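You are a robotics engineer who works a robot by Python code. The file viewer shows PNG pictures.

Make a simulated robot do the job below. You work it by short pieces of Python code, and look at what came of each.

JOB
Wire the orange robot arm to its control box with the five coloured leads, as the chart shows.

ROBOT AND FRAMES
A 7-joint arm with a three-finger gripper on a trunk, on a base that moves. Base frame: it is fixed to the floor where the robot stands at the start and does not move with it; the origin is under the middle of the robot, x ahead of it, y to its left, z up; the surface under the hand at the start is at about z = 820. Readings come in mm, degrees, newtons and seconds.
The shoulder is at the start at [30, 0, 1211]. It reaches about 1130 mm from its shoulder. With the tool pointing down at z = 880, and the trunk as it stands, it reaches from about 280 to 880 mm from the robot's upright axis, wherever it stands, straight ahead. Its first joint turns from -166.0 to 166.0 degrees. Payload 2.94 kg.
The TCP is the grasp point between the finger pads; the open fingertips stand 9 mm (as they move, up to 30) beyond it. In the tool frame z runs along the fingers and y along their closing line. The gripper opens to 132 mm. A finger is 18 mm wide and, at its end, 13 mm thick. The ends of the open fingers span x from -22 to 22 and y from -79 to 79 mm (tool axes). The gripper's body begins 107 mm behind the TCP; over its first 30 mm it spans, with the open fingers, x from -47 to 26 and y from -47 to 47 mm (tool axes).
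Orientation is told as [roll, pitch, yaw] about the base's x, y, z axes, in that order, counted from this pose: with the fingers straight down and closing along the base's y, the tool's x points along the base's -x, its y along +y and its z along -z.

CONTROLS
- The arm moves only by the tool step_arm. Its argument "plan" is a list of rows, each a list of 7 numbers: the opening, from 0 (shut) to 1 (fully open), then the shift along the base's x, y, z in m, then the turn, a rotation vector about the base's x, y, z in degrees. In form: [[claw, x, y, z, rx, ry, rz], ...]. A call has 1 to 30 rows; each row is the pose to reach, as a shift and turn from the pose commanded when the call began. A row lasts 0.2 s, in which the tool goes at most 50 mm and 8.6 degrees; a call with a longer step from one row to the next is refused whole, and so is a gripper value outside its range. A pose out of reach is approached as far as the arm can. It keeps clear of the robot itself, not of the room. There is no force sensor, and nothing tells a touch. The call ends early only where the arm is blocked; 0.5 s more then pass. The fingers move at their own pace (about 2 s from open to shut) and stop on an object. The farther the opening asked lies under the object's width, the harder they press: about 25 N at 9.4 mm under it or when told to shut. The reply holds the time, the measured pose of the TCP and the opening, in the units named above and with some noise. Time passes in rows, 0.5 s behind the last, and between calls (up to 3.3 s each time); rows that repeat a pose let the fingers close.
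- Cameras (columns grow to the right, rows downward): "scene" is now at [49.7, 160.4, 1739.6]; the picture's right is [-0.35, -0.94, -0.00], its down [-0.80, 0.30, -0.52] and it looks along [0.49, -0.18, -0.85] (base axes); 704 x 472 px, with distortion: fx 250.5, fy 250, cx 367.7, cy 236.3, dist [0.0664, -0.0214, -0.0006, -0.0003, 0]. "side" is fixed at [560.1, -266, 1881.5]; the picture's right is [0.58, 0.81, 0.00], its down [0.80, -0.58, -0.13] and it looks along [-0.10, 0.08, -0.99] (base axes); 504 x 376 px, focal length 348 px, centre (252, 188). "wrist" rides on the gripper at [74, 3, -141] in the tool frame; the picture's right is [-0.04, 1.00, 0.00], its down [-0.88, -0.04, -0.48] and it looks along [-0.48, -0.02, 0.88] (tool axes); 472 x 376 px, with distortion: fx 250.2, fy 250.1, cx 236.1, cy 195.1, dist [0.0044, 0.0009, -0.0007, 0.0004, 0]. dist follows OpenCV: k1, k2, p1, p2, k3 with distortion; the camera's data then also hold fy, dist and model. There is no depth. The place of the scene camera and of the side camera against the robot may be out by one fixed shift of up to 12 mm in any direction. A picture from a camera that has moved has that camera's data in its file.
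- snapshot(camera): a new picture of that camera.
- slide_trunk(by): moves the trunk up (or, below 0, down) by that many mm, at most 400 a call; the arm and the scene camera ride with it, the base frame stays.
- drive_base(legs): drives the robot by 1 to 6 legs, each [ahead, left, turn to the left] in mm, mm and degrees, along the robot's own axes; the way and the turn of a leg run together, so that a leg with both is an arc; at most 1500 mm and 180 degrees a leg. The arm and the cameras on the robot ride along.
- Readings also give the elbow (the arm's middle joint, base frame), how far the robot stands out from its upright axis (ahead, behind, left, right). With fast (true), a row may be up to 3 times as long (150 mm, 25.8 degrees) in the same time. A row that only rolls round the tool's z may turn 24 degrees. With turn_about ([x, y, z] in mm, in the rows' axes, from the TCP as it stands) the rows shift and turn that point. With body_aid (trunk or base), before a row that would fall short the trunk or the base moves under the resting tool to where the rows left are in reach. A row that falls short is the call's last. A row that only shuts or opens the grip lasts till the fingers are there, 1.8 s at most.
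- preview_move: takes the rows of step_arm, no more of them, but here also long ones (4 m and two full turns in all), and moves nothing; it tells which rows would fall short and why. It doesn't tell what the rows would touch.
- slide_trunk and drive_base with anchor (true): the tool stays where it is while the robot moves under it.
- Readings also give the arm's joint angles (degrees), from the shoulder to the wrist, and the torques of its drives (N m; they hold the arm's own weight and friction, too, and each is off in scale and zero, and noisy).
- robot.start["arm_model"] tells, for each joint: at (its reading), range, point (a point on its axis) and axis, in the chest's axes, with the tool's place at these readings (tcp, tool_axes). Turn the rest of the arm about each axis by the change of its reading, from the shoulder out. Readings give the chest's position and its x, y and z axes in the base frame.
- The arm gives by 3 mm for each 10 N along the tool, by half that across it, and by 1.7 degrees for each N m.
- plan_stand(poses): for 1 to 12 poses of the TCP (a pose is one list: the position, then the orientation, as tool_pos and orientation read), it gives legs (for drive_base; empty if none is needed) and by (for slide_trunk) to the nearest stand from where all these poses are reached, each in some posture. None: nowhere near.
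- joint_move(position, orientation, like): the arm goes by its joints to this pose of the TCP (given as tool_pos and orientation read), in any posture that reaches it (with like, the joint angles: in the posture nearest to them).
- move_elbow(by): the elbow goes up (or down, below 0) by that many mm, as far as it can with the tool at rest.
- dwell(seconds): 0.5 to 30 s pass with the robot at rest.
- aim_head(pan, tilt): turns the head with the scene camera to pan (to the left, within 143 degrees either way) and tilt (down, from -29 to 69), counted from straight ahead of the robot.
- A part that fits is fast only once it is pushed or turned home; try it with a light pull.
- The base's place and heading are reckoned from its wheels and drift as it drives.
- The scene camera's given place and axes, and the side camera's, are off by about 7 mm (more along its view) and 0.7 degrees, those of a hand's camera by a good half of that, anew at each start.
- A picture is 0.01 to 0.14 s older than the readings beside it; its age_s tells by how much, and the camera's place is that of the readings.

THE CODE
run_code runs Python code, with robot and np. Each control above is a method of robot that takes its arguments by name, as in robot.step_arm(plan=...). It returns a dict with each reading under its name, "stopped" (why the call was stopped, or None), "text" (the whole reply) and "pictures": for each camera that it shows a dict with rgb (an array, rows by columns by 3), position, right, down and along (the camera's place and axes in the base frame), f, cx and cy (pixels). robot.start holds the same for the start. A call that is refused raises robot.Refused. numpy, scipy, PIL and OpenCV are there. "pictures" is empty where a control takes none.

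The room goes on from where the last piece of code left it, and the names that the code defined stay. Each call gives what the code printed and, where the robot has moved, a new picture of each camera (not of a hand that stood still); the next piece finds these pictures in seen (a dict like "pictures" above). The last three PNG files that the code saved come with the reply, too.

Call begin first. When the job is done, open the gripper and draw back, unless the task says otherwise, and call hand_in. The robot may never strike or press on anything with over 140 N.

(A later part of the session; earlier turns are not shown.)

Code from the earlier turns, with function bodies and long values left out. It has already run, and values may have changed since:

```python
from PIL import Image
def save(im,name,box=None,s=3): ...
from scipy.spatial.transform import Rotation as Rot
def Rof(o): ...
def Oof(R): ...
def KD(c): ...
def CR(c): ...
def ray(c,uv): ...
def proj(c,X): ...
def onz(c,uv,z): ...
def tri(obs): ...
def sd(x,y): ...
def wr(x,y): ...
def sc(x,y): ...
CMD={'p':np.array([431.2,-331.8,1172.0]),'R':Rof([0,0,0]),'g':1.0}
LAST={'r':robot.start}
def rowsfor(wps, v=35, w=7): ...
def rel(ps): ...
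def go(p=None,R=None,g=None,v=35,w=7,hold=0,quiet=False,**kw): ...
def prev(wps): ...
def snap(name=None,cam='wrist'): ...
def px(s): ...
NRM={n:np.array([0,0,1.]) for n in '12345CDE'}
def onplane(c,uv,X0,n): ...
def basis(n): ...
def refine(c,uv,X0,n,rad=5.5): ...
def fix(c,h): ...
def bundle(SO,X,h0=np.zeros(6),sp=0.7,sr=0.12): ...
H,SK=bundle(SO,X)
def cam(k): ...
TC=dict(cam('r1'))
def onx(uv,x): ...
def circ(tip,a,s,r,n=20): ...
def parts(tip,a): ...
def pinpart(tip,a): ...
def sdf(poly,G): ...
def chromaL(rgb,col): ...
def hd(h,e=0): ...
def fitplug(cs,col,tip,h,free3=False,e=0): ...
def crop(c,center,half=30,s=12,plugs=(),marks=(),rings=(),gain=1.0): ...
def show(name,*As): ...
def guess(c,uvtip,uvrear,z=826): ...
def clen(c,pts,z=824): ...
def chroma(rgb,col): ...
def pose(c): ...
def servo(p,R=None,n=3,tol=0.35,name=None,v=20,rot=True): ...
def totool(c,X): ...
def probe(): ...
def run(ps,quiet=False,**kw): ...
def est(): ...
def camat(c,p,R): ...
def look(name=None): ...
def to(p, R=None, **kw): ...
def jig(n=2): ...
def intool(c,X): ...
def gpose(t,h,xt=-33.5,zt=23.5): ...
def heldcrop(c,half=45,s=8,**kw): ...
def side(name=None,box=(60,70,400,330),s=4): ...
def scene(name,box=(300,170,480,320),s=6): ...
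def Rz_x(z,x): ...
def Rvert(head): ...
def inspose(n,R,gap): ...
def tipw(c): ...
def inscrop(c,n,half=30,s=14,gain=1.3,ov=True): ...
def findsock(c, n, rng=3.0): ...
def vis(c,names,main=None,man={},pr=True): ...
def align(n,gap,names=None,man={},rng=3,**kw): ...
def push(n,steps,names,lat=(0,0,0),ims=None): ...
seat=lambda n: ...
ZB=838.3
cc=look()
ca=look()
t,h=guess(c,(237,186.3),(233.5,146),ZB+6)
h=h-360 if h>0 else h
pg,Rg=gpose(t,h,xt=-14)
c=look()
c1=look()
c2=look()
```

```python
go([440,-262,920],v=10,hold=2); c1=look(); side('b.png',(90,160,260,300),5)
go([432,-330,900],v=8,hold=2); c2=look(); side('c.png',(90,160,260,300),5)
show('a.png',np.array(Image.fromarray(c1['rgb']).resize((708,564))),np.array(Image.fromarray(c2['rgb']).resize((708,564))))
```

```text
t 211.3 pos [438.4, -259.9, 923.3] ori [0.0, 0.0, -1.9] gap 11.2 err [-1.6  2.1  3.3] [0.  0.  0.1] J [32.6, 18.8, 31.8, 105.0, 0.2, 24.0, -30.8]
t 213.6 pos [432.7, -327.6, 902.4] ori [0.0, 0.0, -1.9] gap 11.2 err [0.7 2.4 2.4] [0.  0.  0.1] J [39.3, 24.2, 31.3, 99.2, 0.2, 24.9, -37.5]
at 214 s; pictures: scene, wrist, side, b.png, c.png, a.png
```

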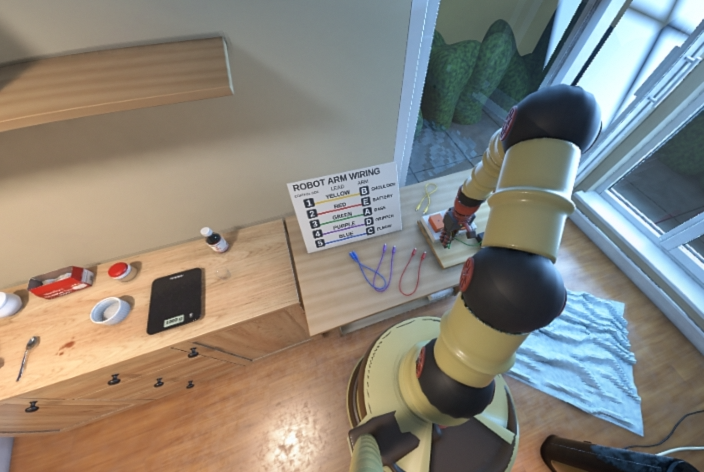

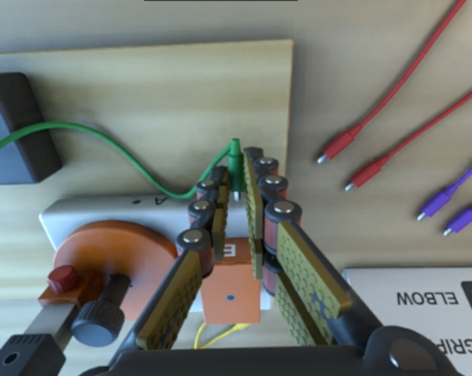

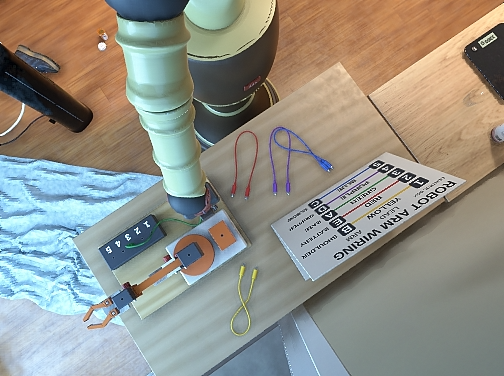

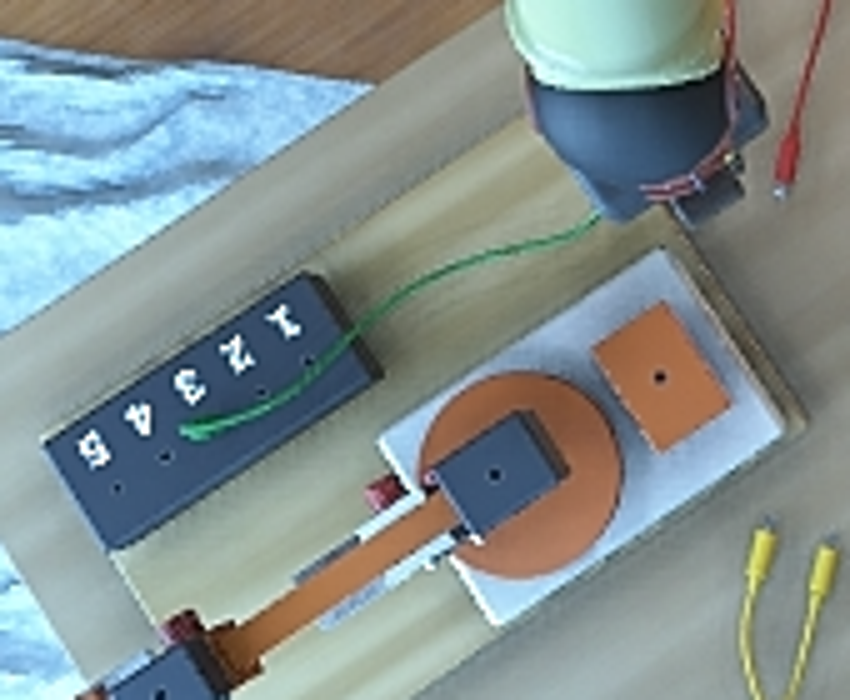

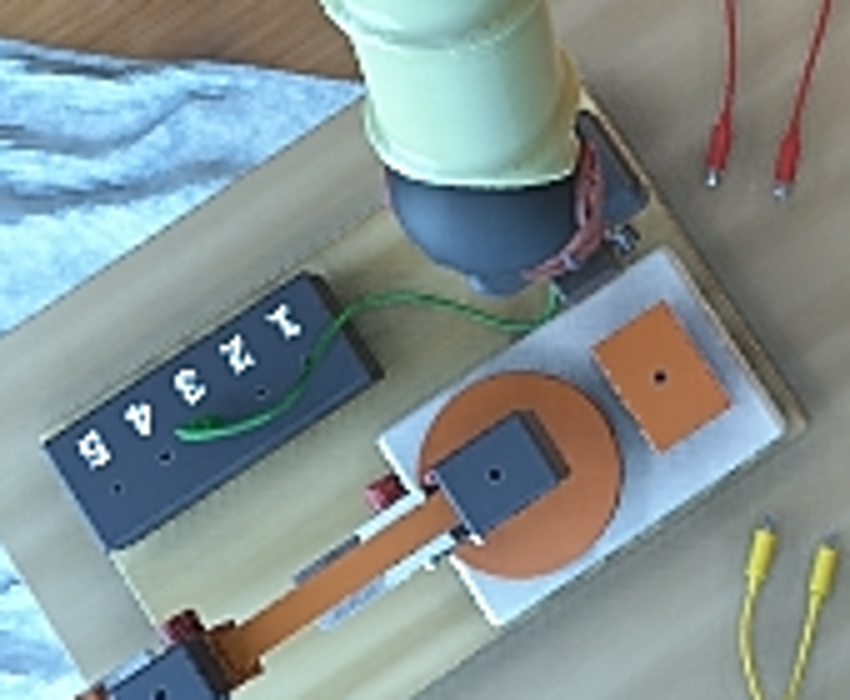

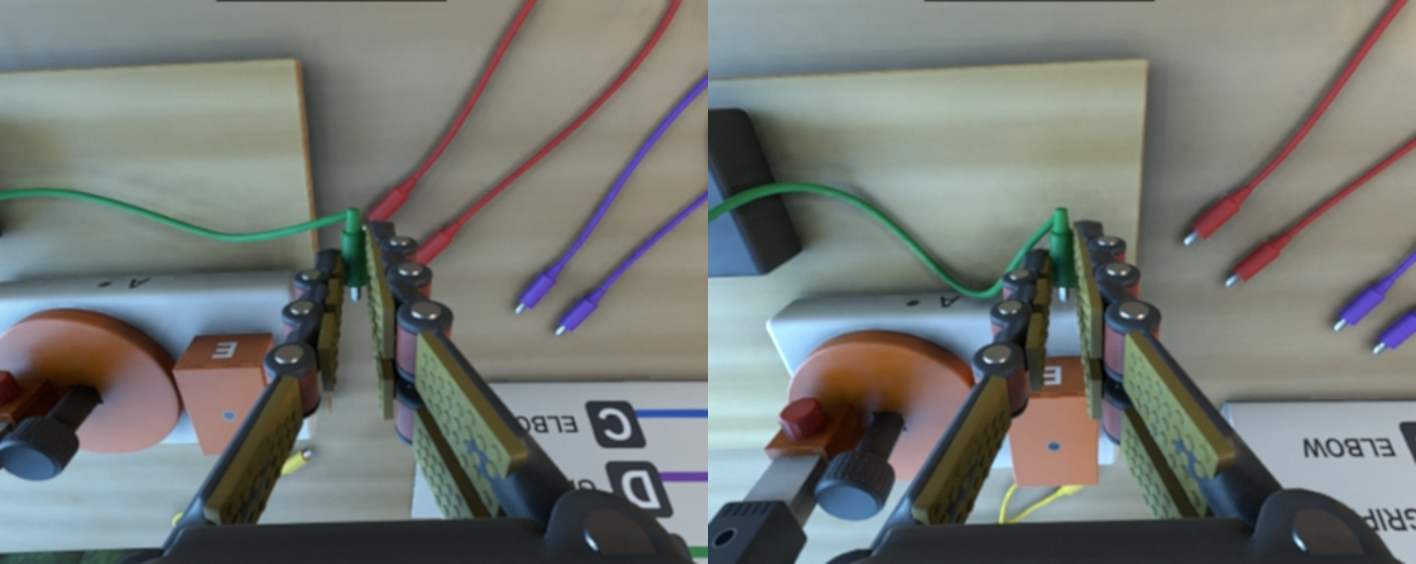

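```python
def tool_at(uv,z): return onplane(TC,uv,np.array([0,0,z]),np.array([0,0,1.]))
print(tool_at((237.3,199.5),25),tool_at((235.3,138.5),25))
go([432,-280,905],v=10,quiet=True); look()
Rg=Rof([0,0,-10]); Jt=np.array([28,0,25.]); Jw=np.array([392,-296,ZB+6.5])
to(Jw-Rg@Jt+[0,0,10],Rg,v=8); look(); to(Jw-Rg@Jt,Rg,v=4); c1=look(); print(c1['P'])
save(c1,'a.png',None,3)
```

```text
[-16.98   0.05  25.  ] [29.38  0.51 25.  ]
[ 418.62 -300.91  869.9 ]
at 218 s; pictures: scene, wrist, side, a.png
```

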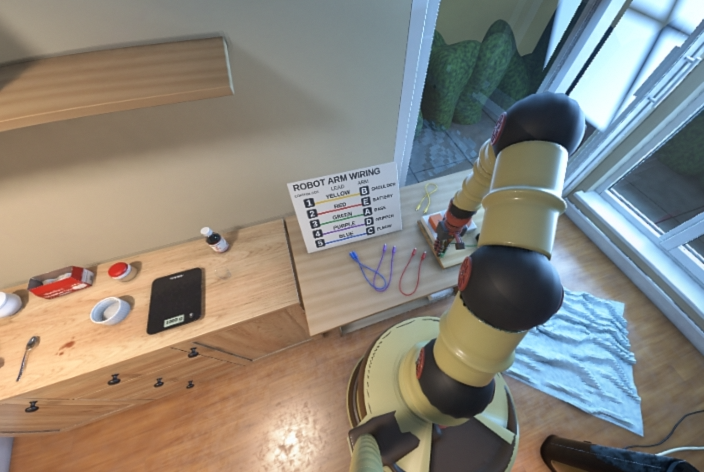

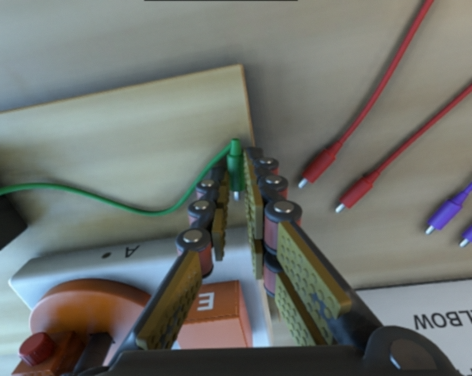

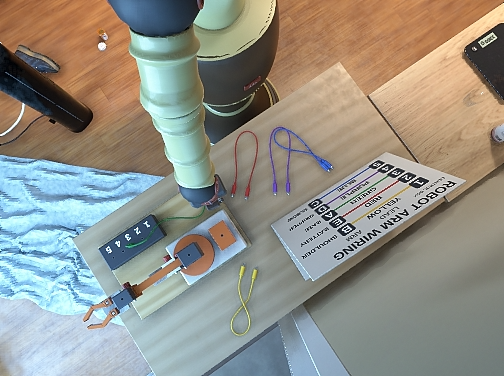

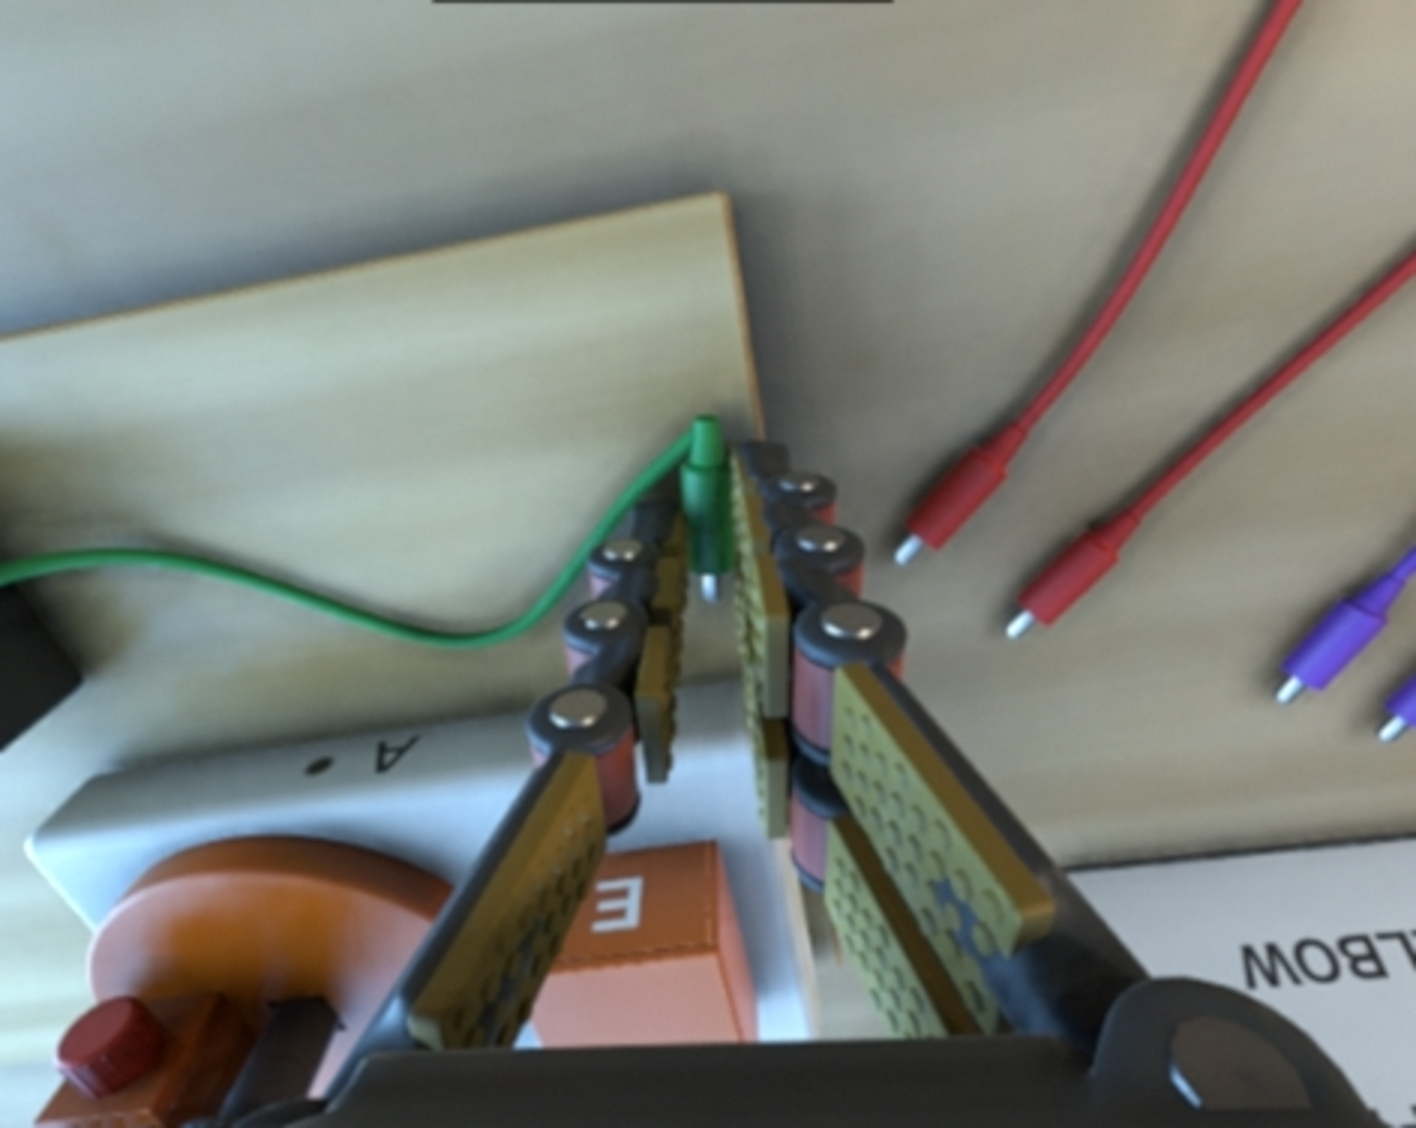

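```python
Rg=Rof([0,0,75]); Jw=np.array([398,-345,ZB+6.3])
go(CMD['p']+[0,0,2],quiet=True)
to(Jw-Rg@Jt+[0,0,2],Rg,v=5,w=5); look(); to(Jw-Rg@Jt,Rg,v=4); c1=look(); print(c1['P'])
go(g=0.11,hold=3); c2=look()
show('a.png',*[crop(k,(236,170),half=70,s=5) for k in (c1,c2)])
```

```text
[ 405.12 -318.19  869.54]
t 224.4 pos [406.3, -318.2, 869.6] ori [0.2, -0.1, 74.9] gap 14.6 err [-0.79  2.08  3.35] [ 0.15  0.17 -0.1 ] J [40.4, 24.7, 34.8, 100.4, 0.1, 20.1, -115.4]
at 224 s; pictures: scene, wrist, side, a.png
```

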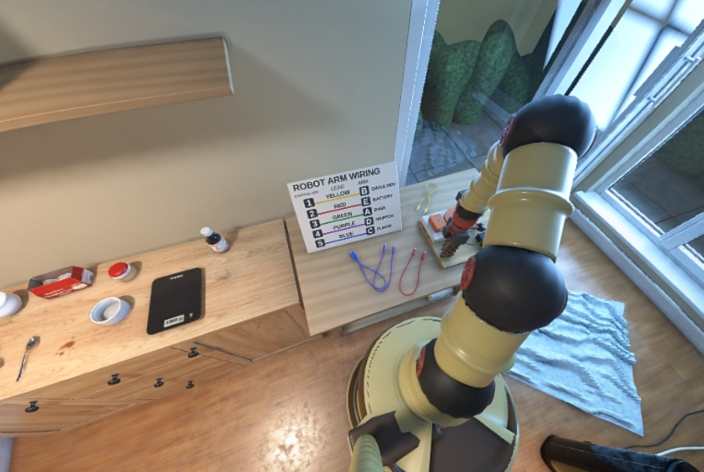

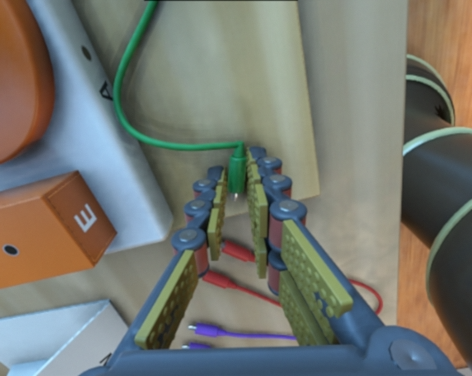

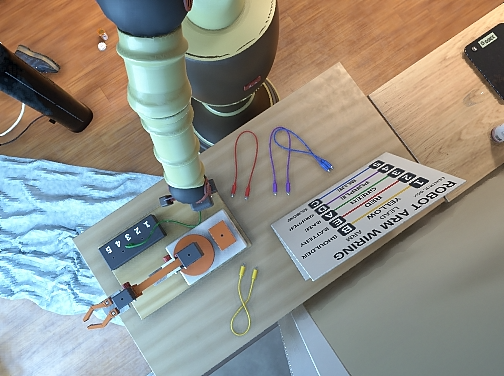

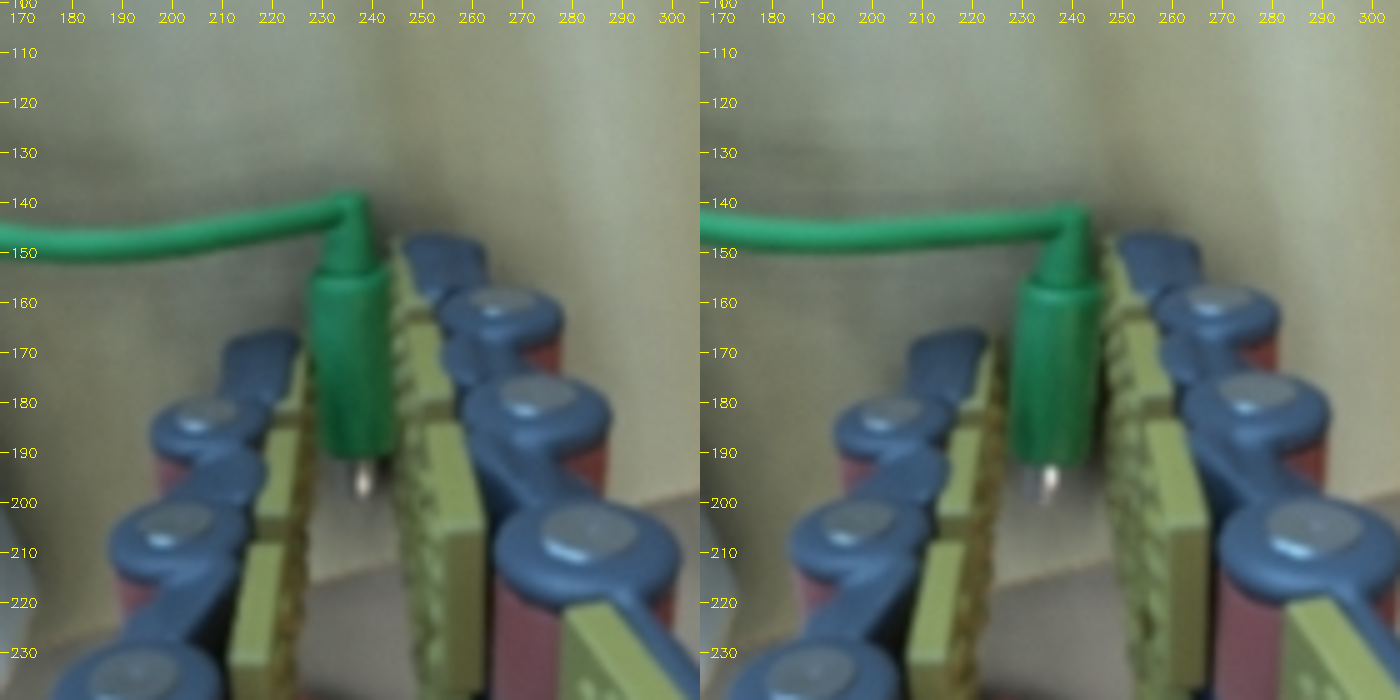

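```python
go(CMD['p']+Rg@np.array([14.5,0,1.3]),v=4,hold=2); c1=look(); print(c1['P'])
zt=c1['P'][2]-ZB-6
show('a.png',crop(c1,(236,185),half=45,s=9,plugs=[(c1['P']+c1['Rt']@np.array([-33,0,zt]),c1['Rt']@np.array([-1.,0,0]))]))
```

```text
t 225.7 pos [402.6, -332.4, 868.7] ori [0.2, -0.1, 74.9] gap 14.6 err [-0.74  1.89  3.75] [ 0.15  0.17 -0.1 ] J [42.0, 25.3, 34.5, 99.4, 0.3, 20.7, -117.1]
[ 401.66 -332.43  868.29]
at 226 s; pictures: scene, wrist, side, a.png
```

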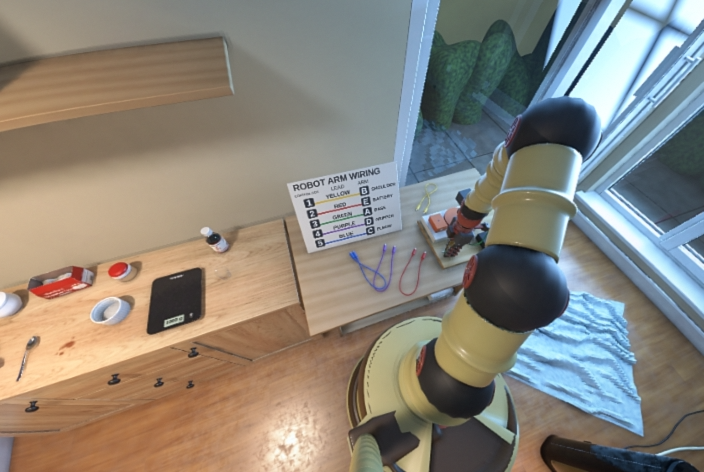

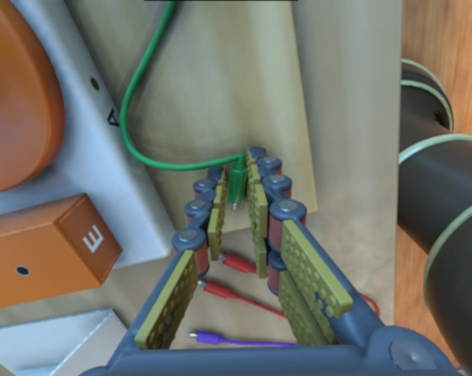

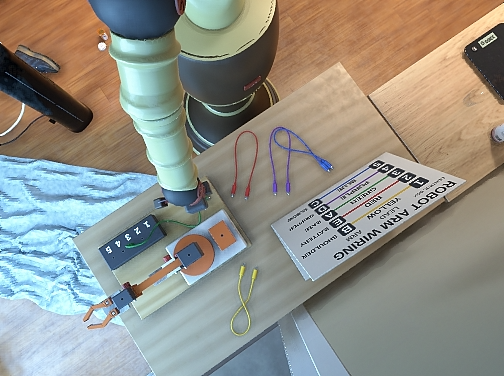

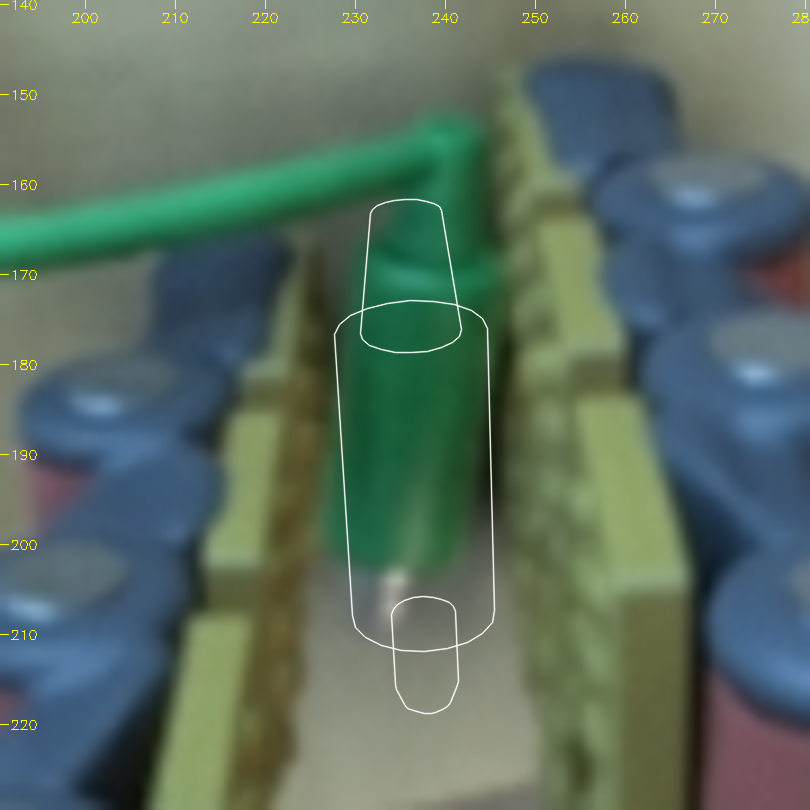

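```python
go(g=0,hold=2,quiet=True); c0=look()
Jw=c0['P']+c0['Rt']@np.array([19,0,24.]); print(Jw)
Rg=Rof([0,0,112]); Jw2=np.array([405,-342,ZB+6.3])
go(CMD['p']+[0,0,1.5],quiet=True); to(Jw2-Rg@np.array([19,0,24.])+[0,0,1.5],Rg,v=4,w=5); look(); to(Jw2-Rg@np.array([19,0,24.]),Rg,v=4); c1=look()
go(g=0.11,hold=3,quiet=True); c2=look()
go(CMD['p']+Rg@np.array([5,0,0]),v=3,hold=2); c3=look()
ref=lambda c:[(c['P']+c['Rt']@np.array([-33,0,c['P'][2]-ZB-6]),c['Rt']@np.array([-1.,0,0]))]
show('a.png',*[crop(k,(236,185),half=45,s=5,plugs=ref(k)) for k in (c1,c2,c3)]); print(c3['P'])
```

```text
[ 396.49 -350.86  844.25]
t 232.9 pos [399.2, -329.6, 869.3] ori [0.0, 0.1, 112.0] gap 13.9 err [-1.99  1.75  3.21] [-0.09 -0.04  0.  ] J [41.8, 24.7, 34.9, 100.0, 0.0, 20.1, -153.8]
[ 399.31 -329.3   868.61]
at 233 s; pictures: scene, wrist, side, a.png
```

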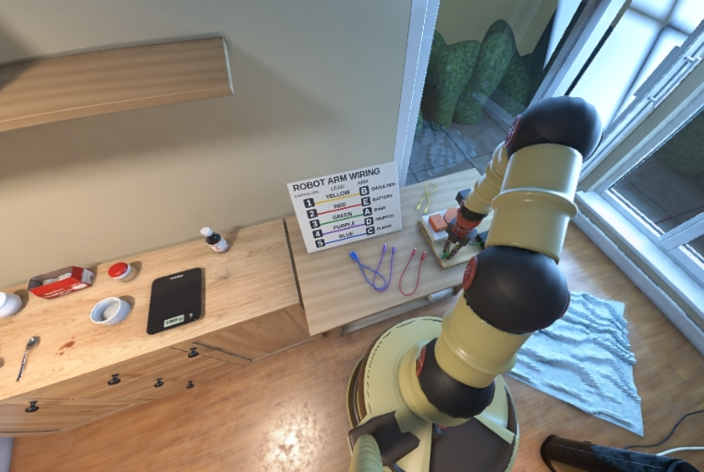

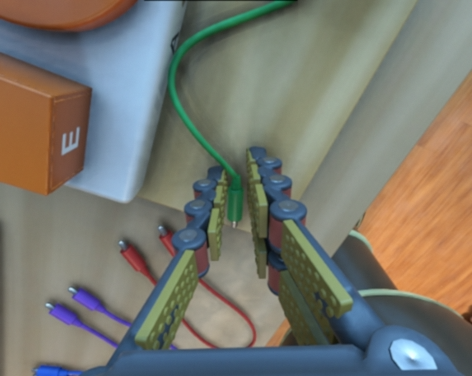

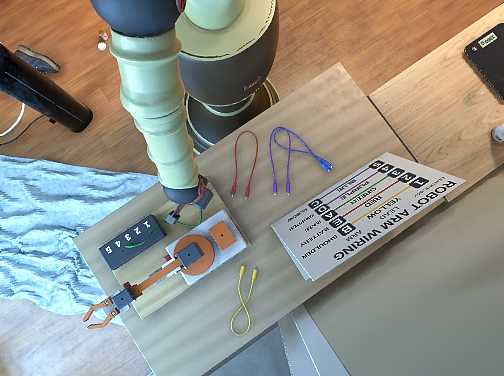

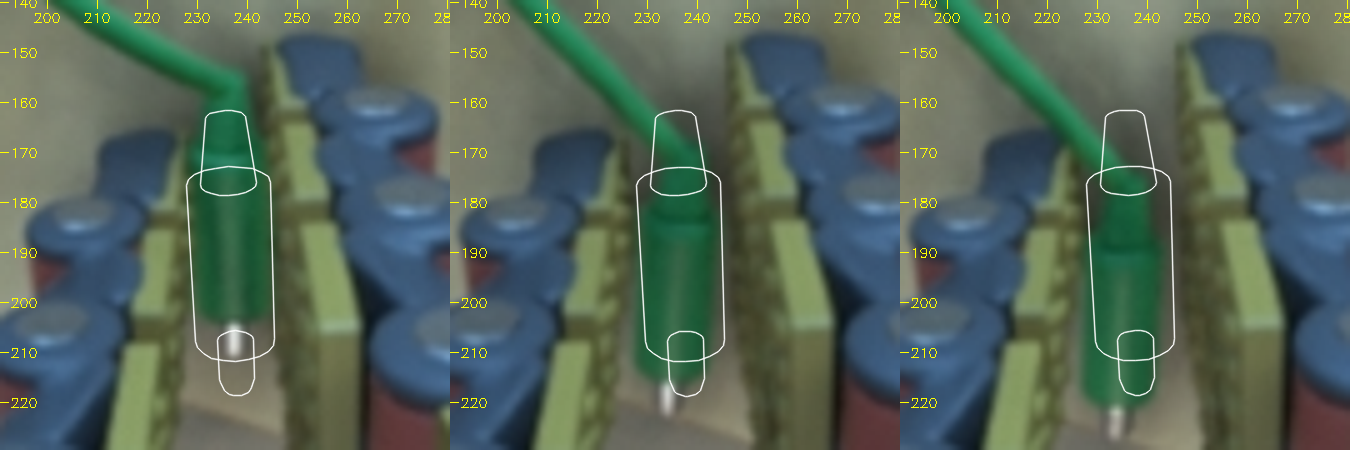

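```python
go(CMD['p']+Rg@np.array([-7.5,0,0.3]),v=3,hold=2); c1=look()
show('a.png',*[crop(k,(236,190),half=40,s=10,plugs=ref(k)) for k in (c1,)]); print(c1['P'])
```

```text
t 234.0 pos [397.7, -322.2, 866.9] ori [0.0, 0.1, 112.0] gap 13.9 err [-0.68  2.2   1.11] [-0.09 -0.04  0.  ] J [41.4, 24.1, 35.3, 100.7, -0.1, 19.5, -153.3]
[ 396.66 -322.4   868.01]
at 234 s; pictures: scene, wrist, side, a.png
```

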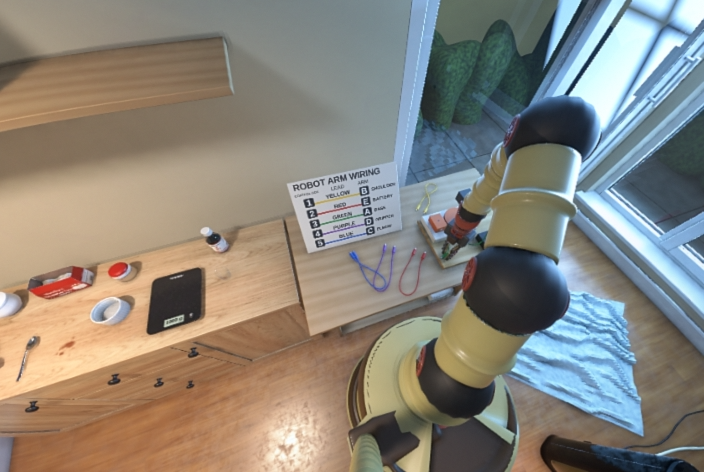

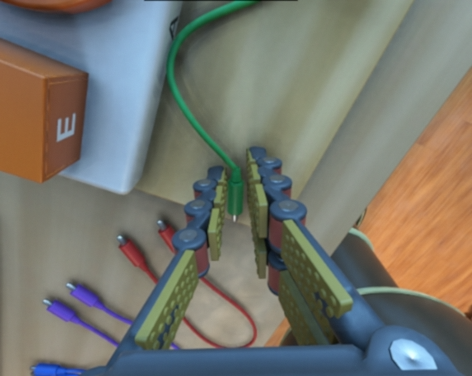

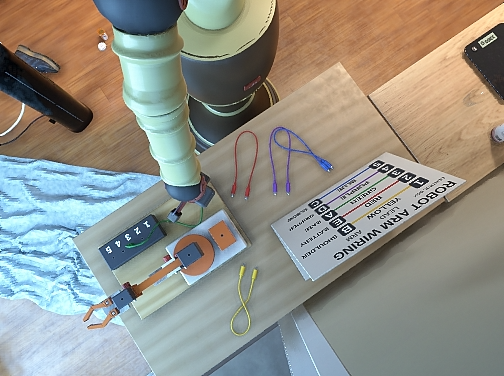

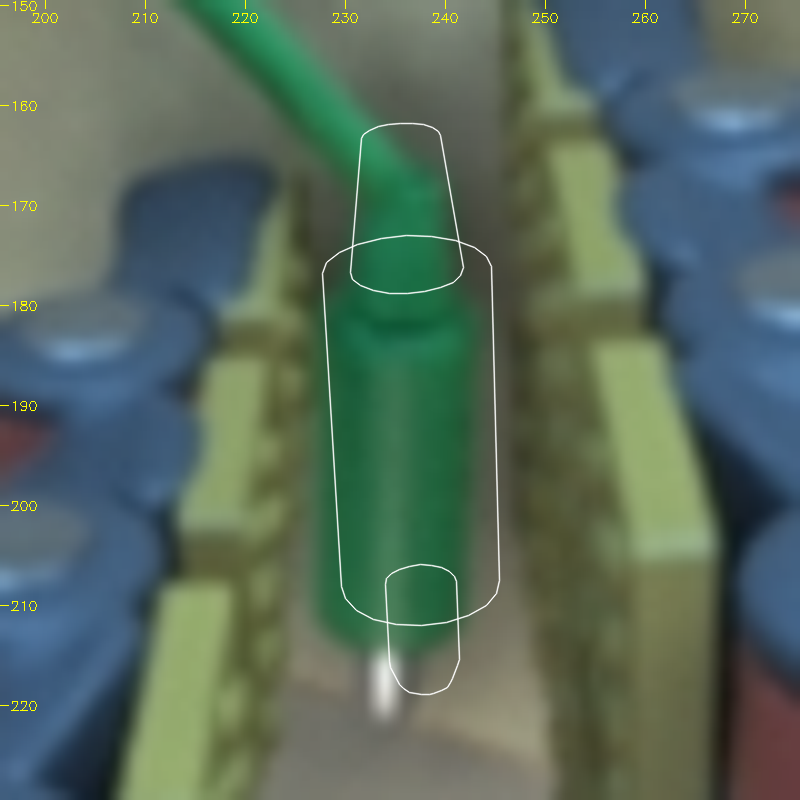

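```python
go(CMD['p']+Rg@np.array([-2,0,0]),v=3,hold=1,quiet=True); look(); go(g=0,hold=2); c1=look(); zt=c1['P'][2]-ZB-6; print(zt)
RA=Rof([0,0,-2.15])
go(CMD['p']+[0,0,3],quiet=True); go([418,-312,CMD['p'][2]],RA,v=4,w=4); c2=look()
show('a.png',*[crop(k,(236,190),half=40,s=9,plugs=[(k['P']+k['Rt']@np.array([-33,0,zt]),-k['Rt'][:,0])]) for k in (c1,c2)])
```

```text
t 236.0 pos [397.6, -321.5, 869.2] ori [0.0, 0.0, 112.0] gap 11.3 err [-0.03  1.04  3.41] [0. 0. 0.] J [41.3, 24.0, 35.4, 100.9, 0.0, 19.5, -153.2]
23.973388876931153
t 242.8 pos [416.1, -309.9, 870.9] ori [0.2, 0.3, -2.1] gap 11.3 err [-1.9   2.1   2.11] [0.21 0.29 0.05] J [38.9, 24.3, 35.5, 99.4, 0.2, 21.0, -37.1]
at 243 s; pictures: scene, wrist, side, a.png
```

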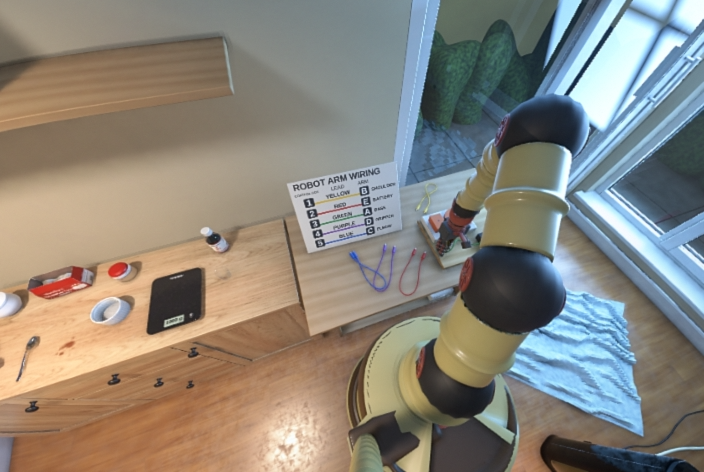

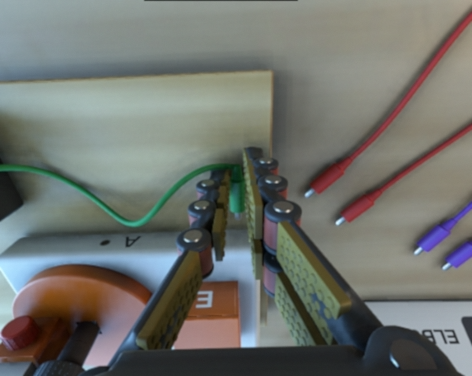

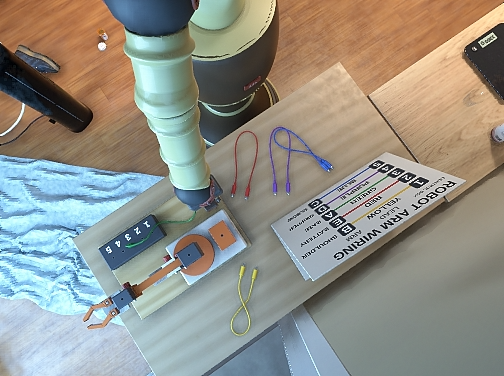

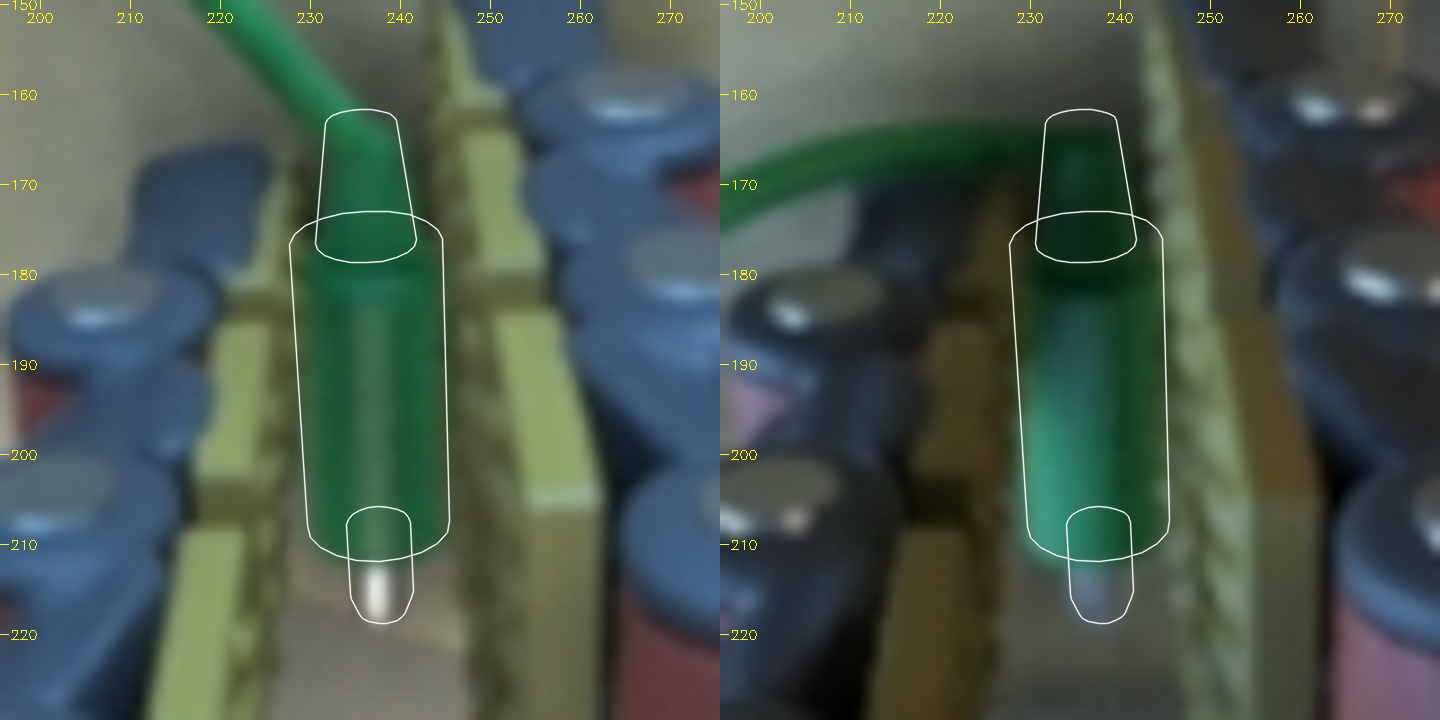

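```python
HELD=dict(tip=np.array([-33.7,-0.4,24.0]),a=np.array([-1.,0,0]),col='green')
pA=inspose('A',RA,18); print(pA)
go([408,-360,CMD['p'][2]],v=6,quiet=True); ca=look(); to([pA[0],pA[1],872],RA,v=6); look(); to(pA,RA,v=5); c=look()
save(ca,'b.png',None,2); side('c.png',(90,160,260,300),5)
show('a.png',inscrop(c,'A',s=12),inscrop(c,'A',s=12,ov=False))
```

```text
[ 405.62 -414.4   878.74]
at 248 s; pictures: scene, wrist, side, b.png, c.png, a.png
```

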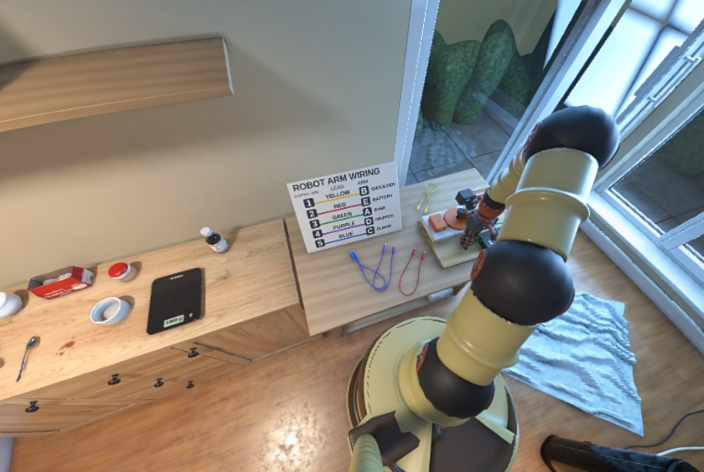

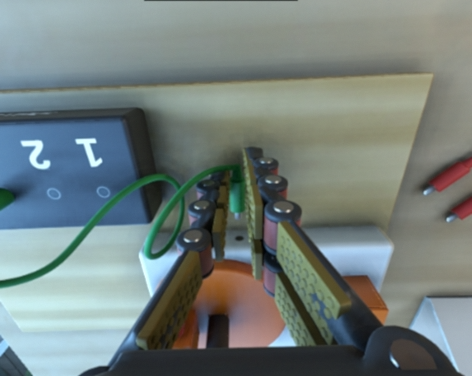

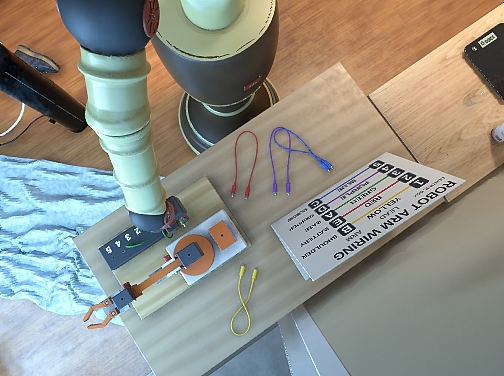

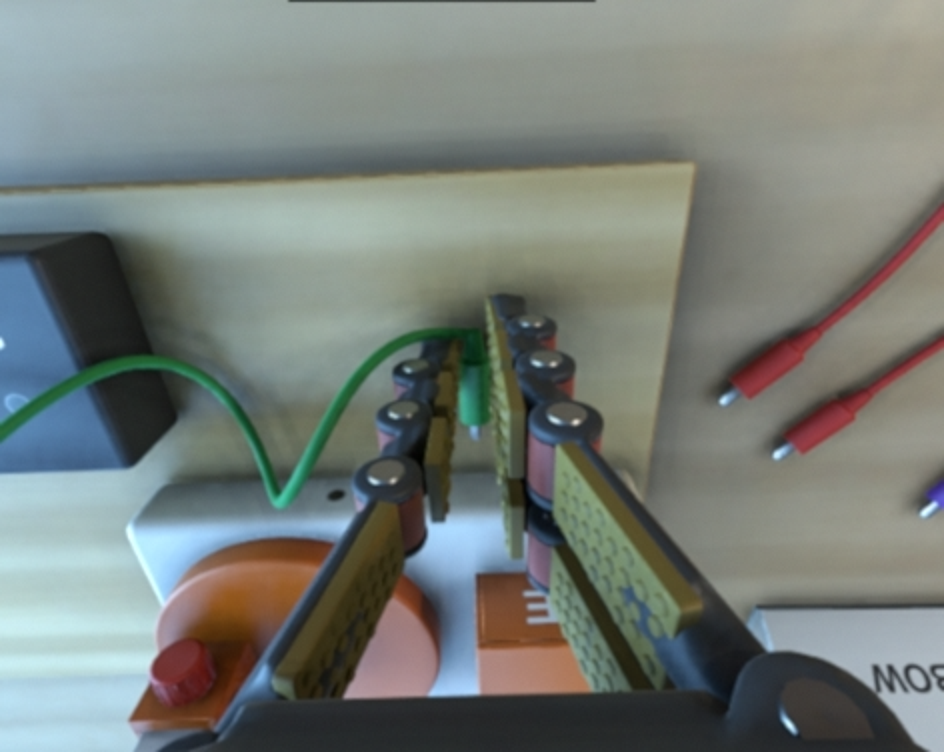

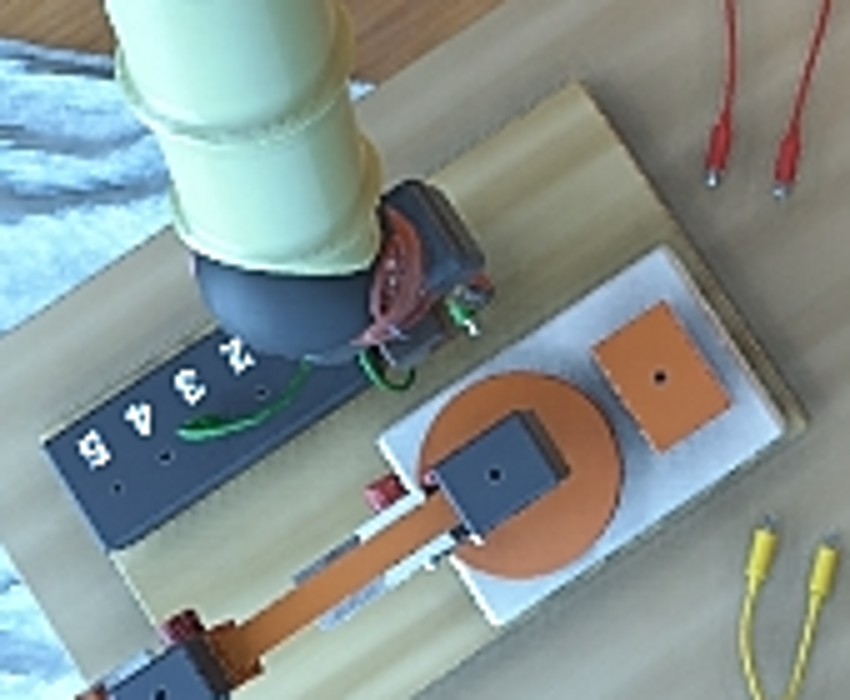

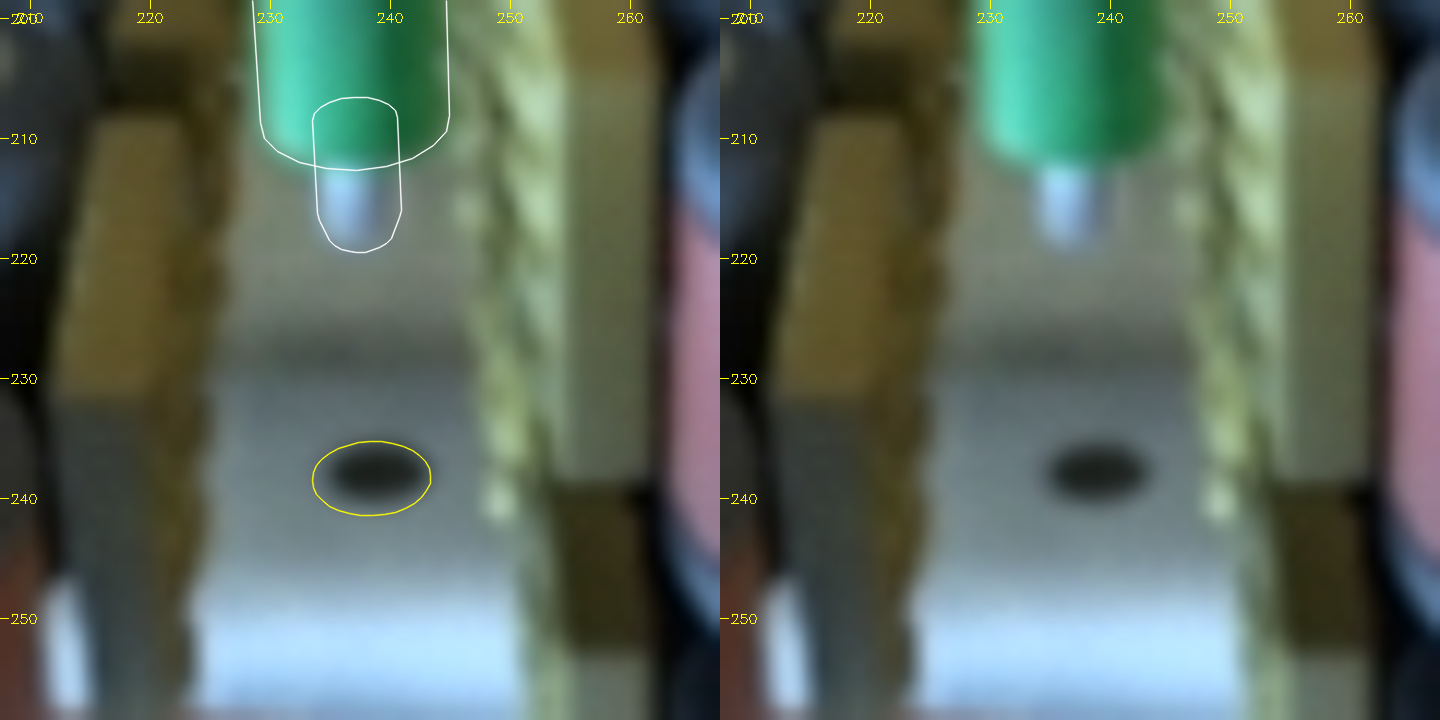

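```python
HELD['tip']=np.array([-33.5,-0.6,24.0])
align('A',9,['A','1','2']); align('A',3.5,['A','1','2'])
c=look(); d=vis(c,['1','2']); print(tipw(d)-SK['A'],LAST['r']['joint torques'])
show('a.png',inscrop(d,'A',half=20,s=18),inscrop(d,'A',half=20,s=18,ov=False))
```

```text
sock A [238.93 237.77] pred [238.45 238.34] q 0.98
  sock 1 [102.91 191.67] pred [102.63 192.5 ] q 0.93
  sock 2 [ 53.43 193.41] pred [ 53.12 194.36] q 0.96
  corr [ 0.52 -0.41  0.02 -0.02 -0.    0.01]
tip-sock [-17.79   0.    -1.15] move [8.8  0.33 1.15]
  sock A [238.28 226.76] pred [237.18 227.87] q 0.99
  sock 1 [ 99.6  176.98] pred [ 98.42 178.57] q 0.92
  sock 2 [ 49.43 178.82] pred [ 48.02 180.46] q 0.91
  corr [ 0.75 -0.9   0.35 -0.05 -0.    0.02]
tip-sock [-8.34 -0.17  0.78] move [ 4.84  0.3  -0.78]
  sock 1 [ 94.97 170.3 ] pred [ 94.59 171.5 ] q 0.89
  sock 2 [ 43.9  172.33] pred [ 43.29 173.43] q 0.89
  corr [ 0.44 -0.22  0.39 -0.03  0.    0.03]
[-3.52  0.94  0.39] [-0.27, -32.4, -22.57, -8.85, 0.27, 0.31, -0.32]
at 250 s; pictures: scene, wrist, side, a.png
```

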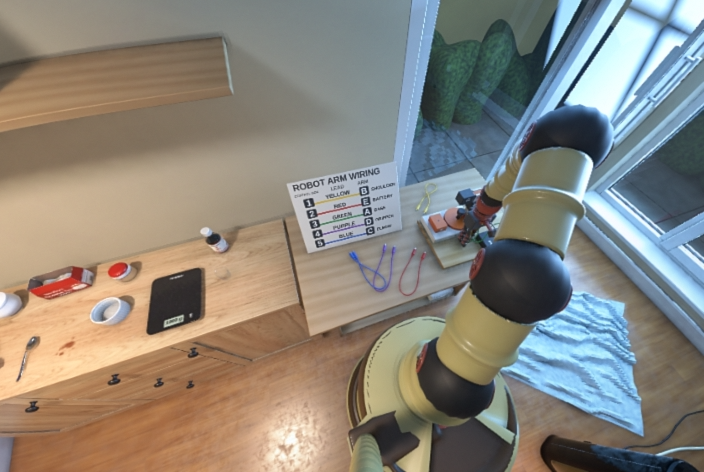

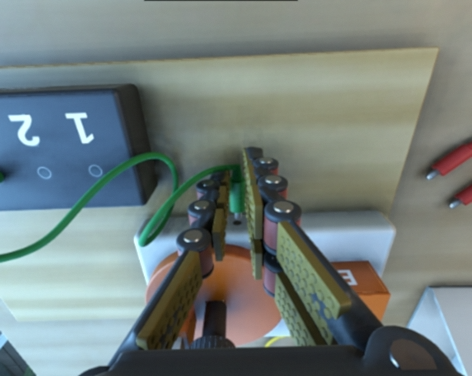

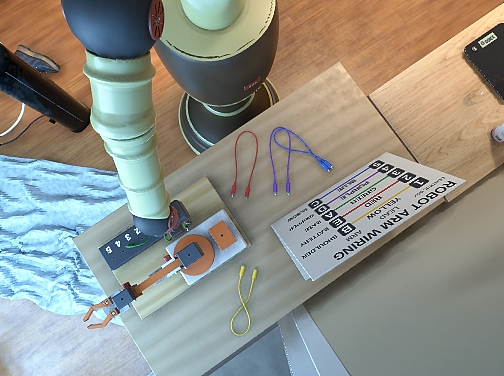

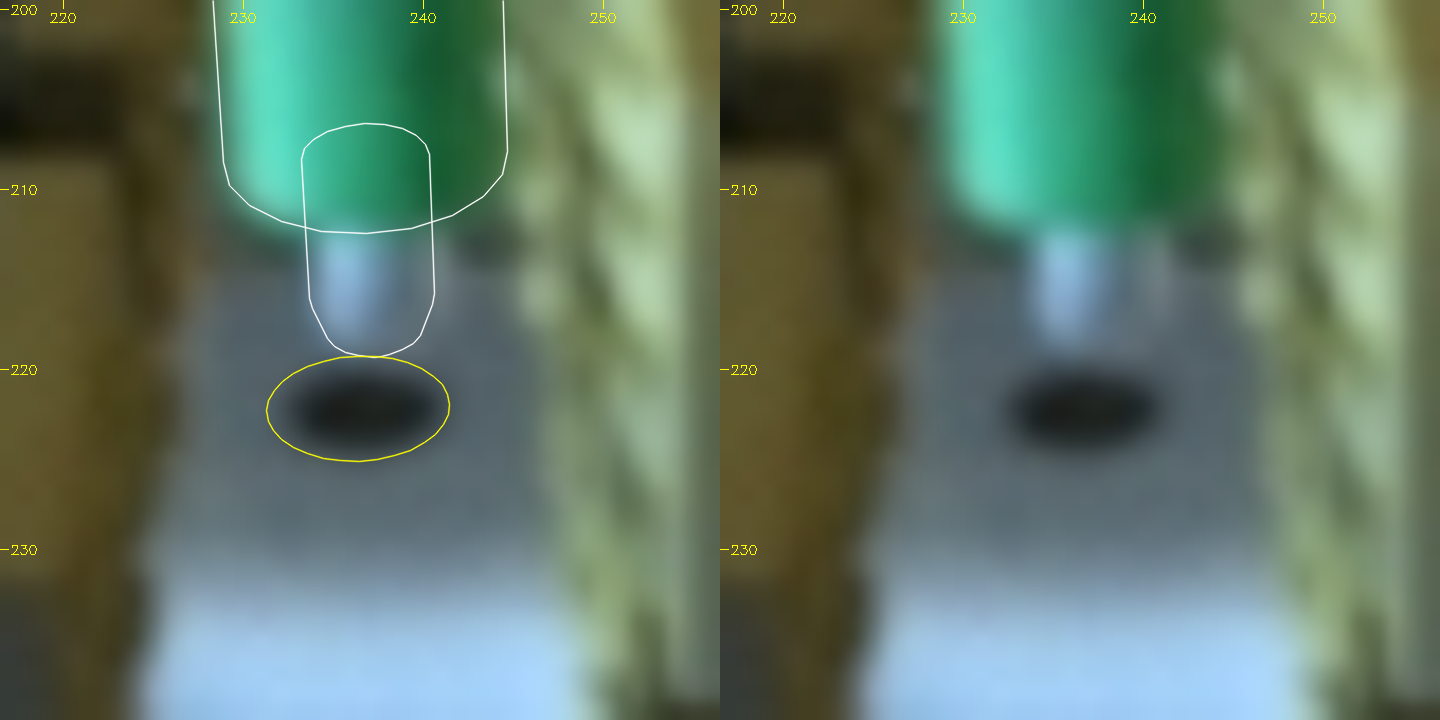

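```python
AM=robot.start['arm_model']
def kin(r):
    q=np.array(r['joint angles']); Rm=np.eye(3); tm=np.zeros(3); P_=[];A_=[]
    for i in range(7):
        p=Rm@np.array(AM['point'][i])+tm; a=Rm@np.array(AM['axis'][i]); a/=np.linalg.norm(a); P_.append(p);A_.append(a)
        Q=Rot.from_rotvec(a*(q[i]-AM['at'][i]),degrees=True).as_matrix(); Rm=Q@Rm; tm=Q@(tm-p)+p
    C=np.array(r['chest axes']).T; c0=np.array(r['chest position'])
    return np.array(P_)@C.T+c0,np.array(A_)@C.T,C@(Rm@np.array(AM['tcp'])+tm)+c0
T0={}
def tare(): T0['t']=np.mean([robot.dwell(seconds=0.5)['joint torques'] for i in range(2)],0)
def force(r):
    P_,A_,tcp=kin(r); tip=tcp+CMD['R']@(HELD['tip']*[.5,1,1]); Jt=np.cross(A_,tip-P_)/1000; w=1/np.array([1,1.3,1.0,.6,.2,.12,.08])
    return np.linalg.lstsq(Jt*w[:,None],(np.array(r['joint torques'])-T0['t'])*w,rcond=None)[0]   # force that the tool puts on the world
def push(n,steps,names,lat=(0,0,0),stopF=22):
    out=[]
    for i,s in enumerate(steps):
        r=go(CMD['p']-NRM[n]*s+(np.array(lat) if i==0 else 0),v=2,hold=2,quiet=True)
        c=look(); d=vis(c,names,pr=False); e=tipw(d)-SK[n]; F=force(r); fa=-F@NRM[n]
        print('step %.1f depth %.2f'%(s,-e@NRM[n]),'lat',e-NRM[n]*(e@NRM[n]),'Fax %.1f'%fa,'F',F,'gap',r['finger_gap'])
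        out.append(d)
        if fa>stopF and s>0: print('force limit'); break
    return out
def pushpics(ds,n,gain=1.4):
    ds=ds[-3:]; show('a.png',*[crop(d,(238,198),half=30,s=8,plugs=[(tipw(d),d['Rt']@HELD['a'])],rings=[(SK[n],NRM[n])],gain=gain) for d in ds])
tare(); ds=push('A',[2,3,3],['1','2'],lat=(0,-0.7,-0.3)); pushpics(ds,'A')
```

```text
step 2.0 depth -1.17 lat [0.01 0.34 0.  ] Fax -0.3 F [-0.34 -0.15  0.5 ] gap 11.3
step 3.0 depth 1.10 lat [ 0.01  0.18 -0.11] Fax 1.4 F [ 1.42 -0.13 -0.43] gap 11.3
step 3.0 depth 3.53 lat [ 0.    0.03 -0.35] Fax 4.4 F [ 4.39 -0.56 -1.95] gap 11.3
at 254 s; pictures: scene, wrist, side, a.png
```

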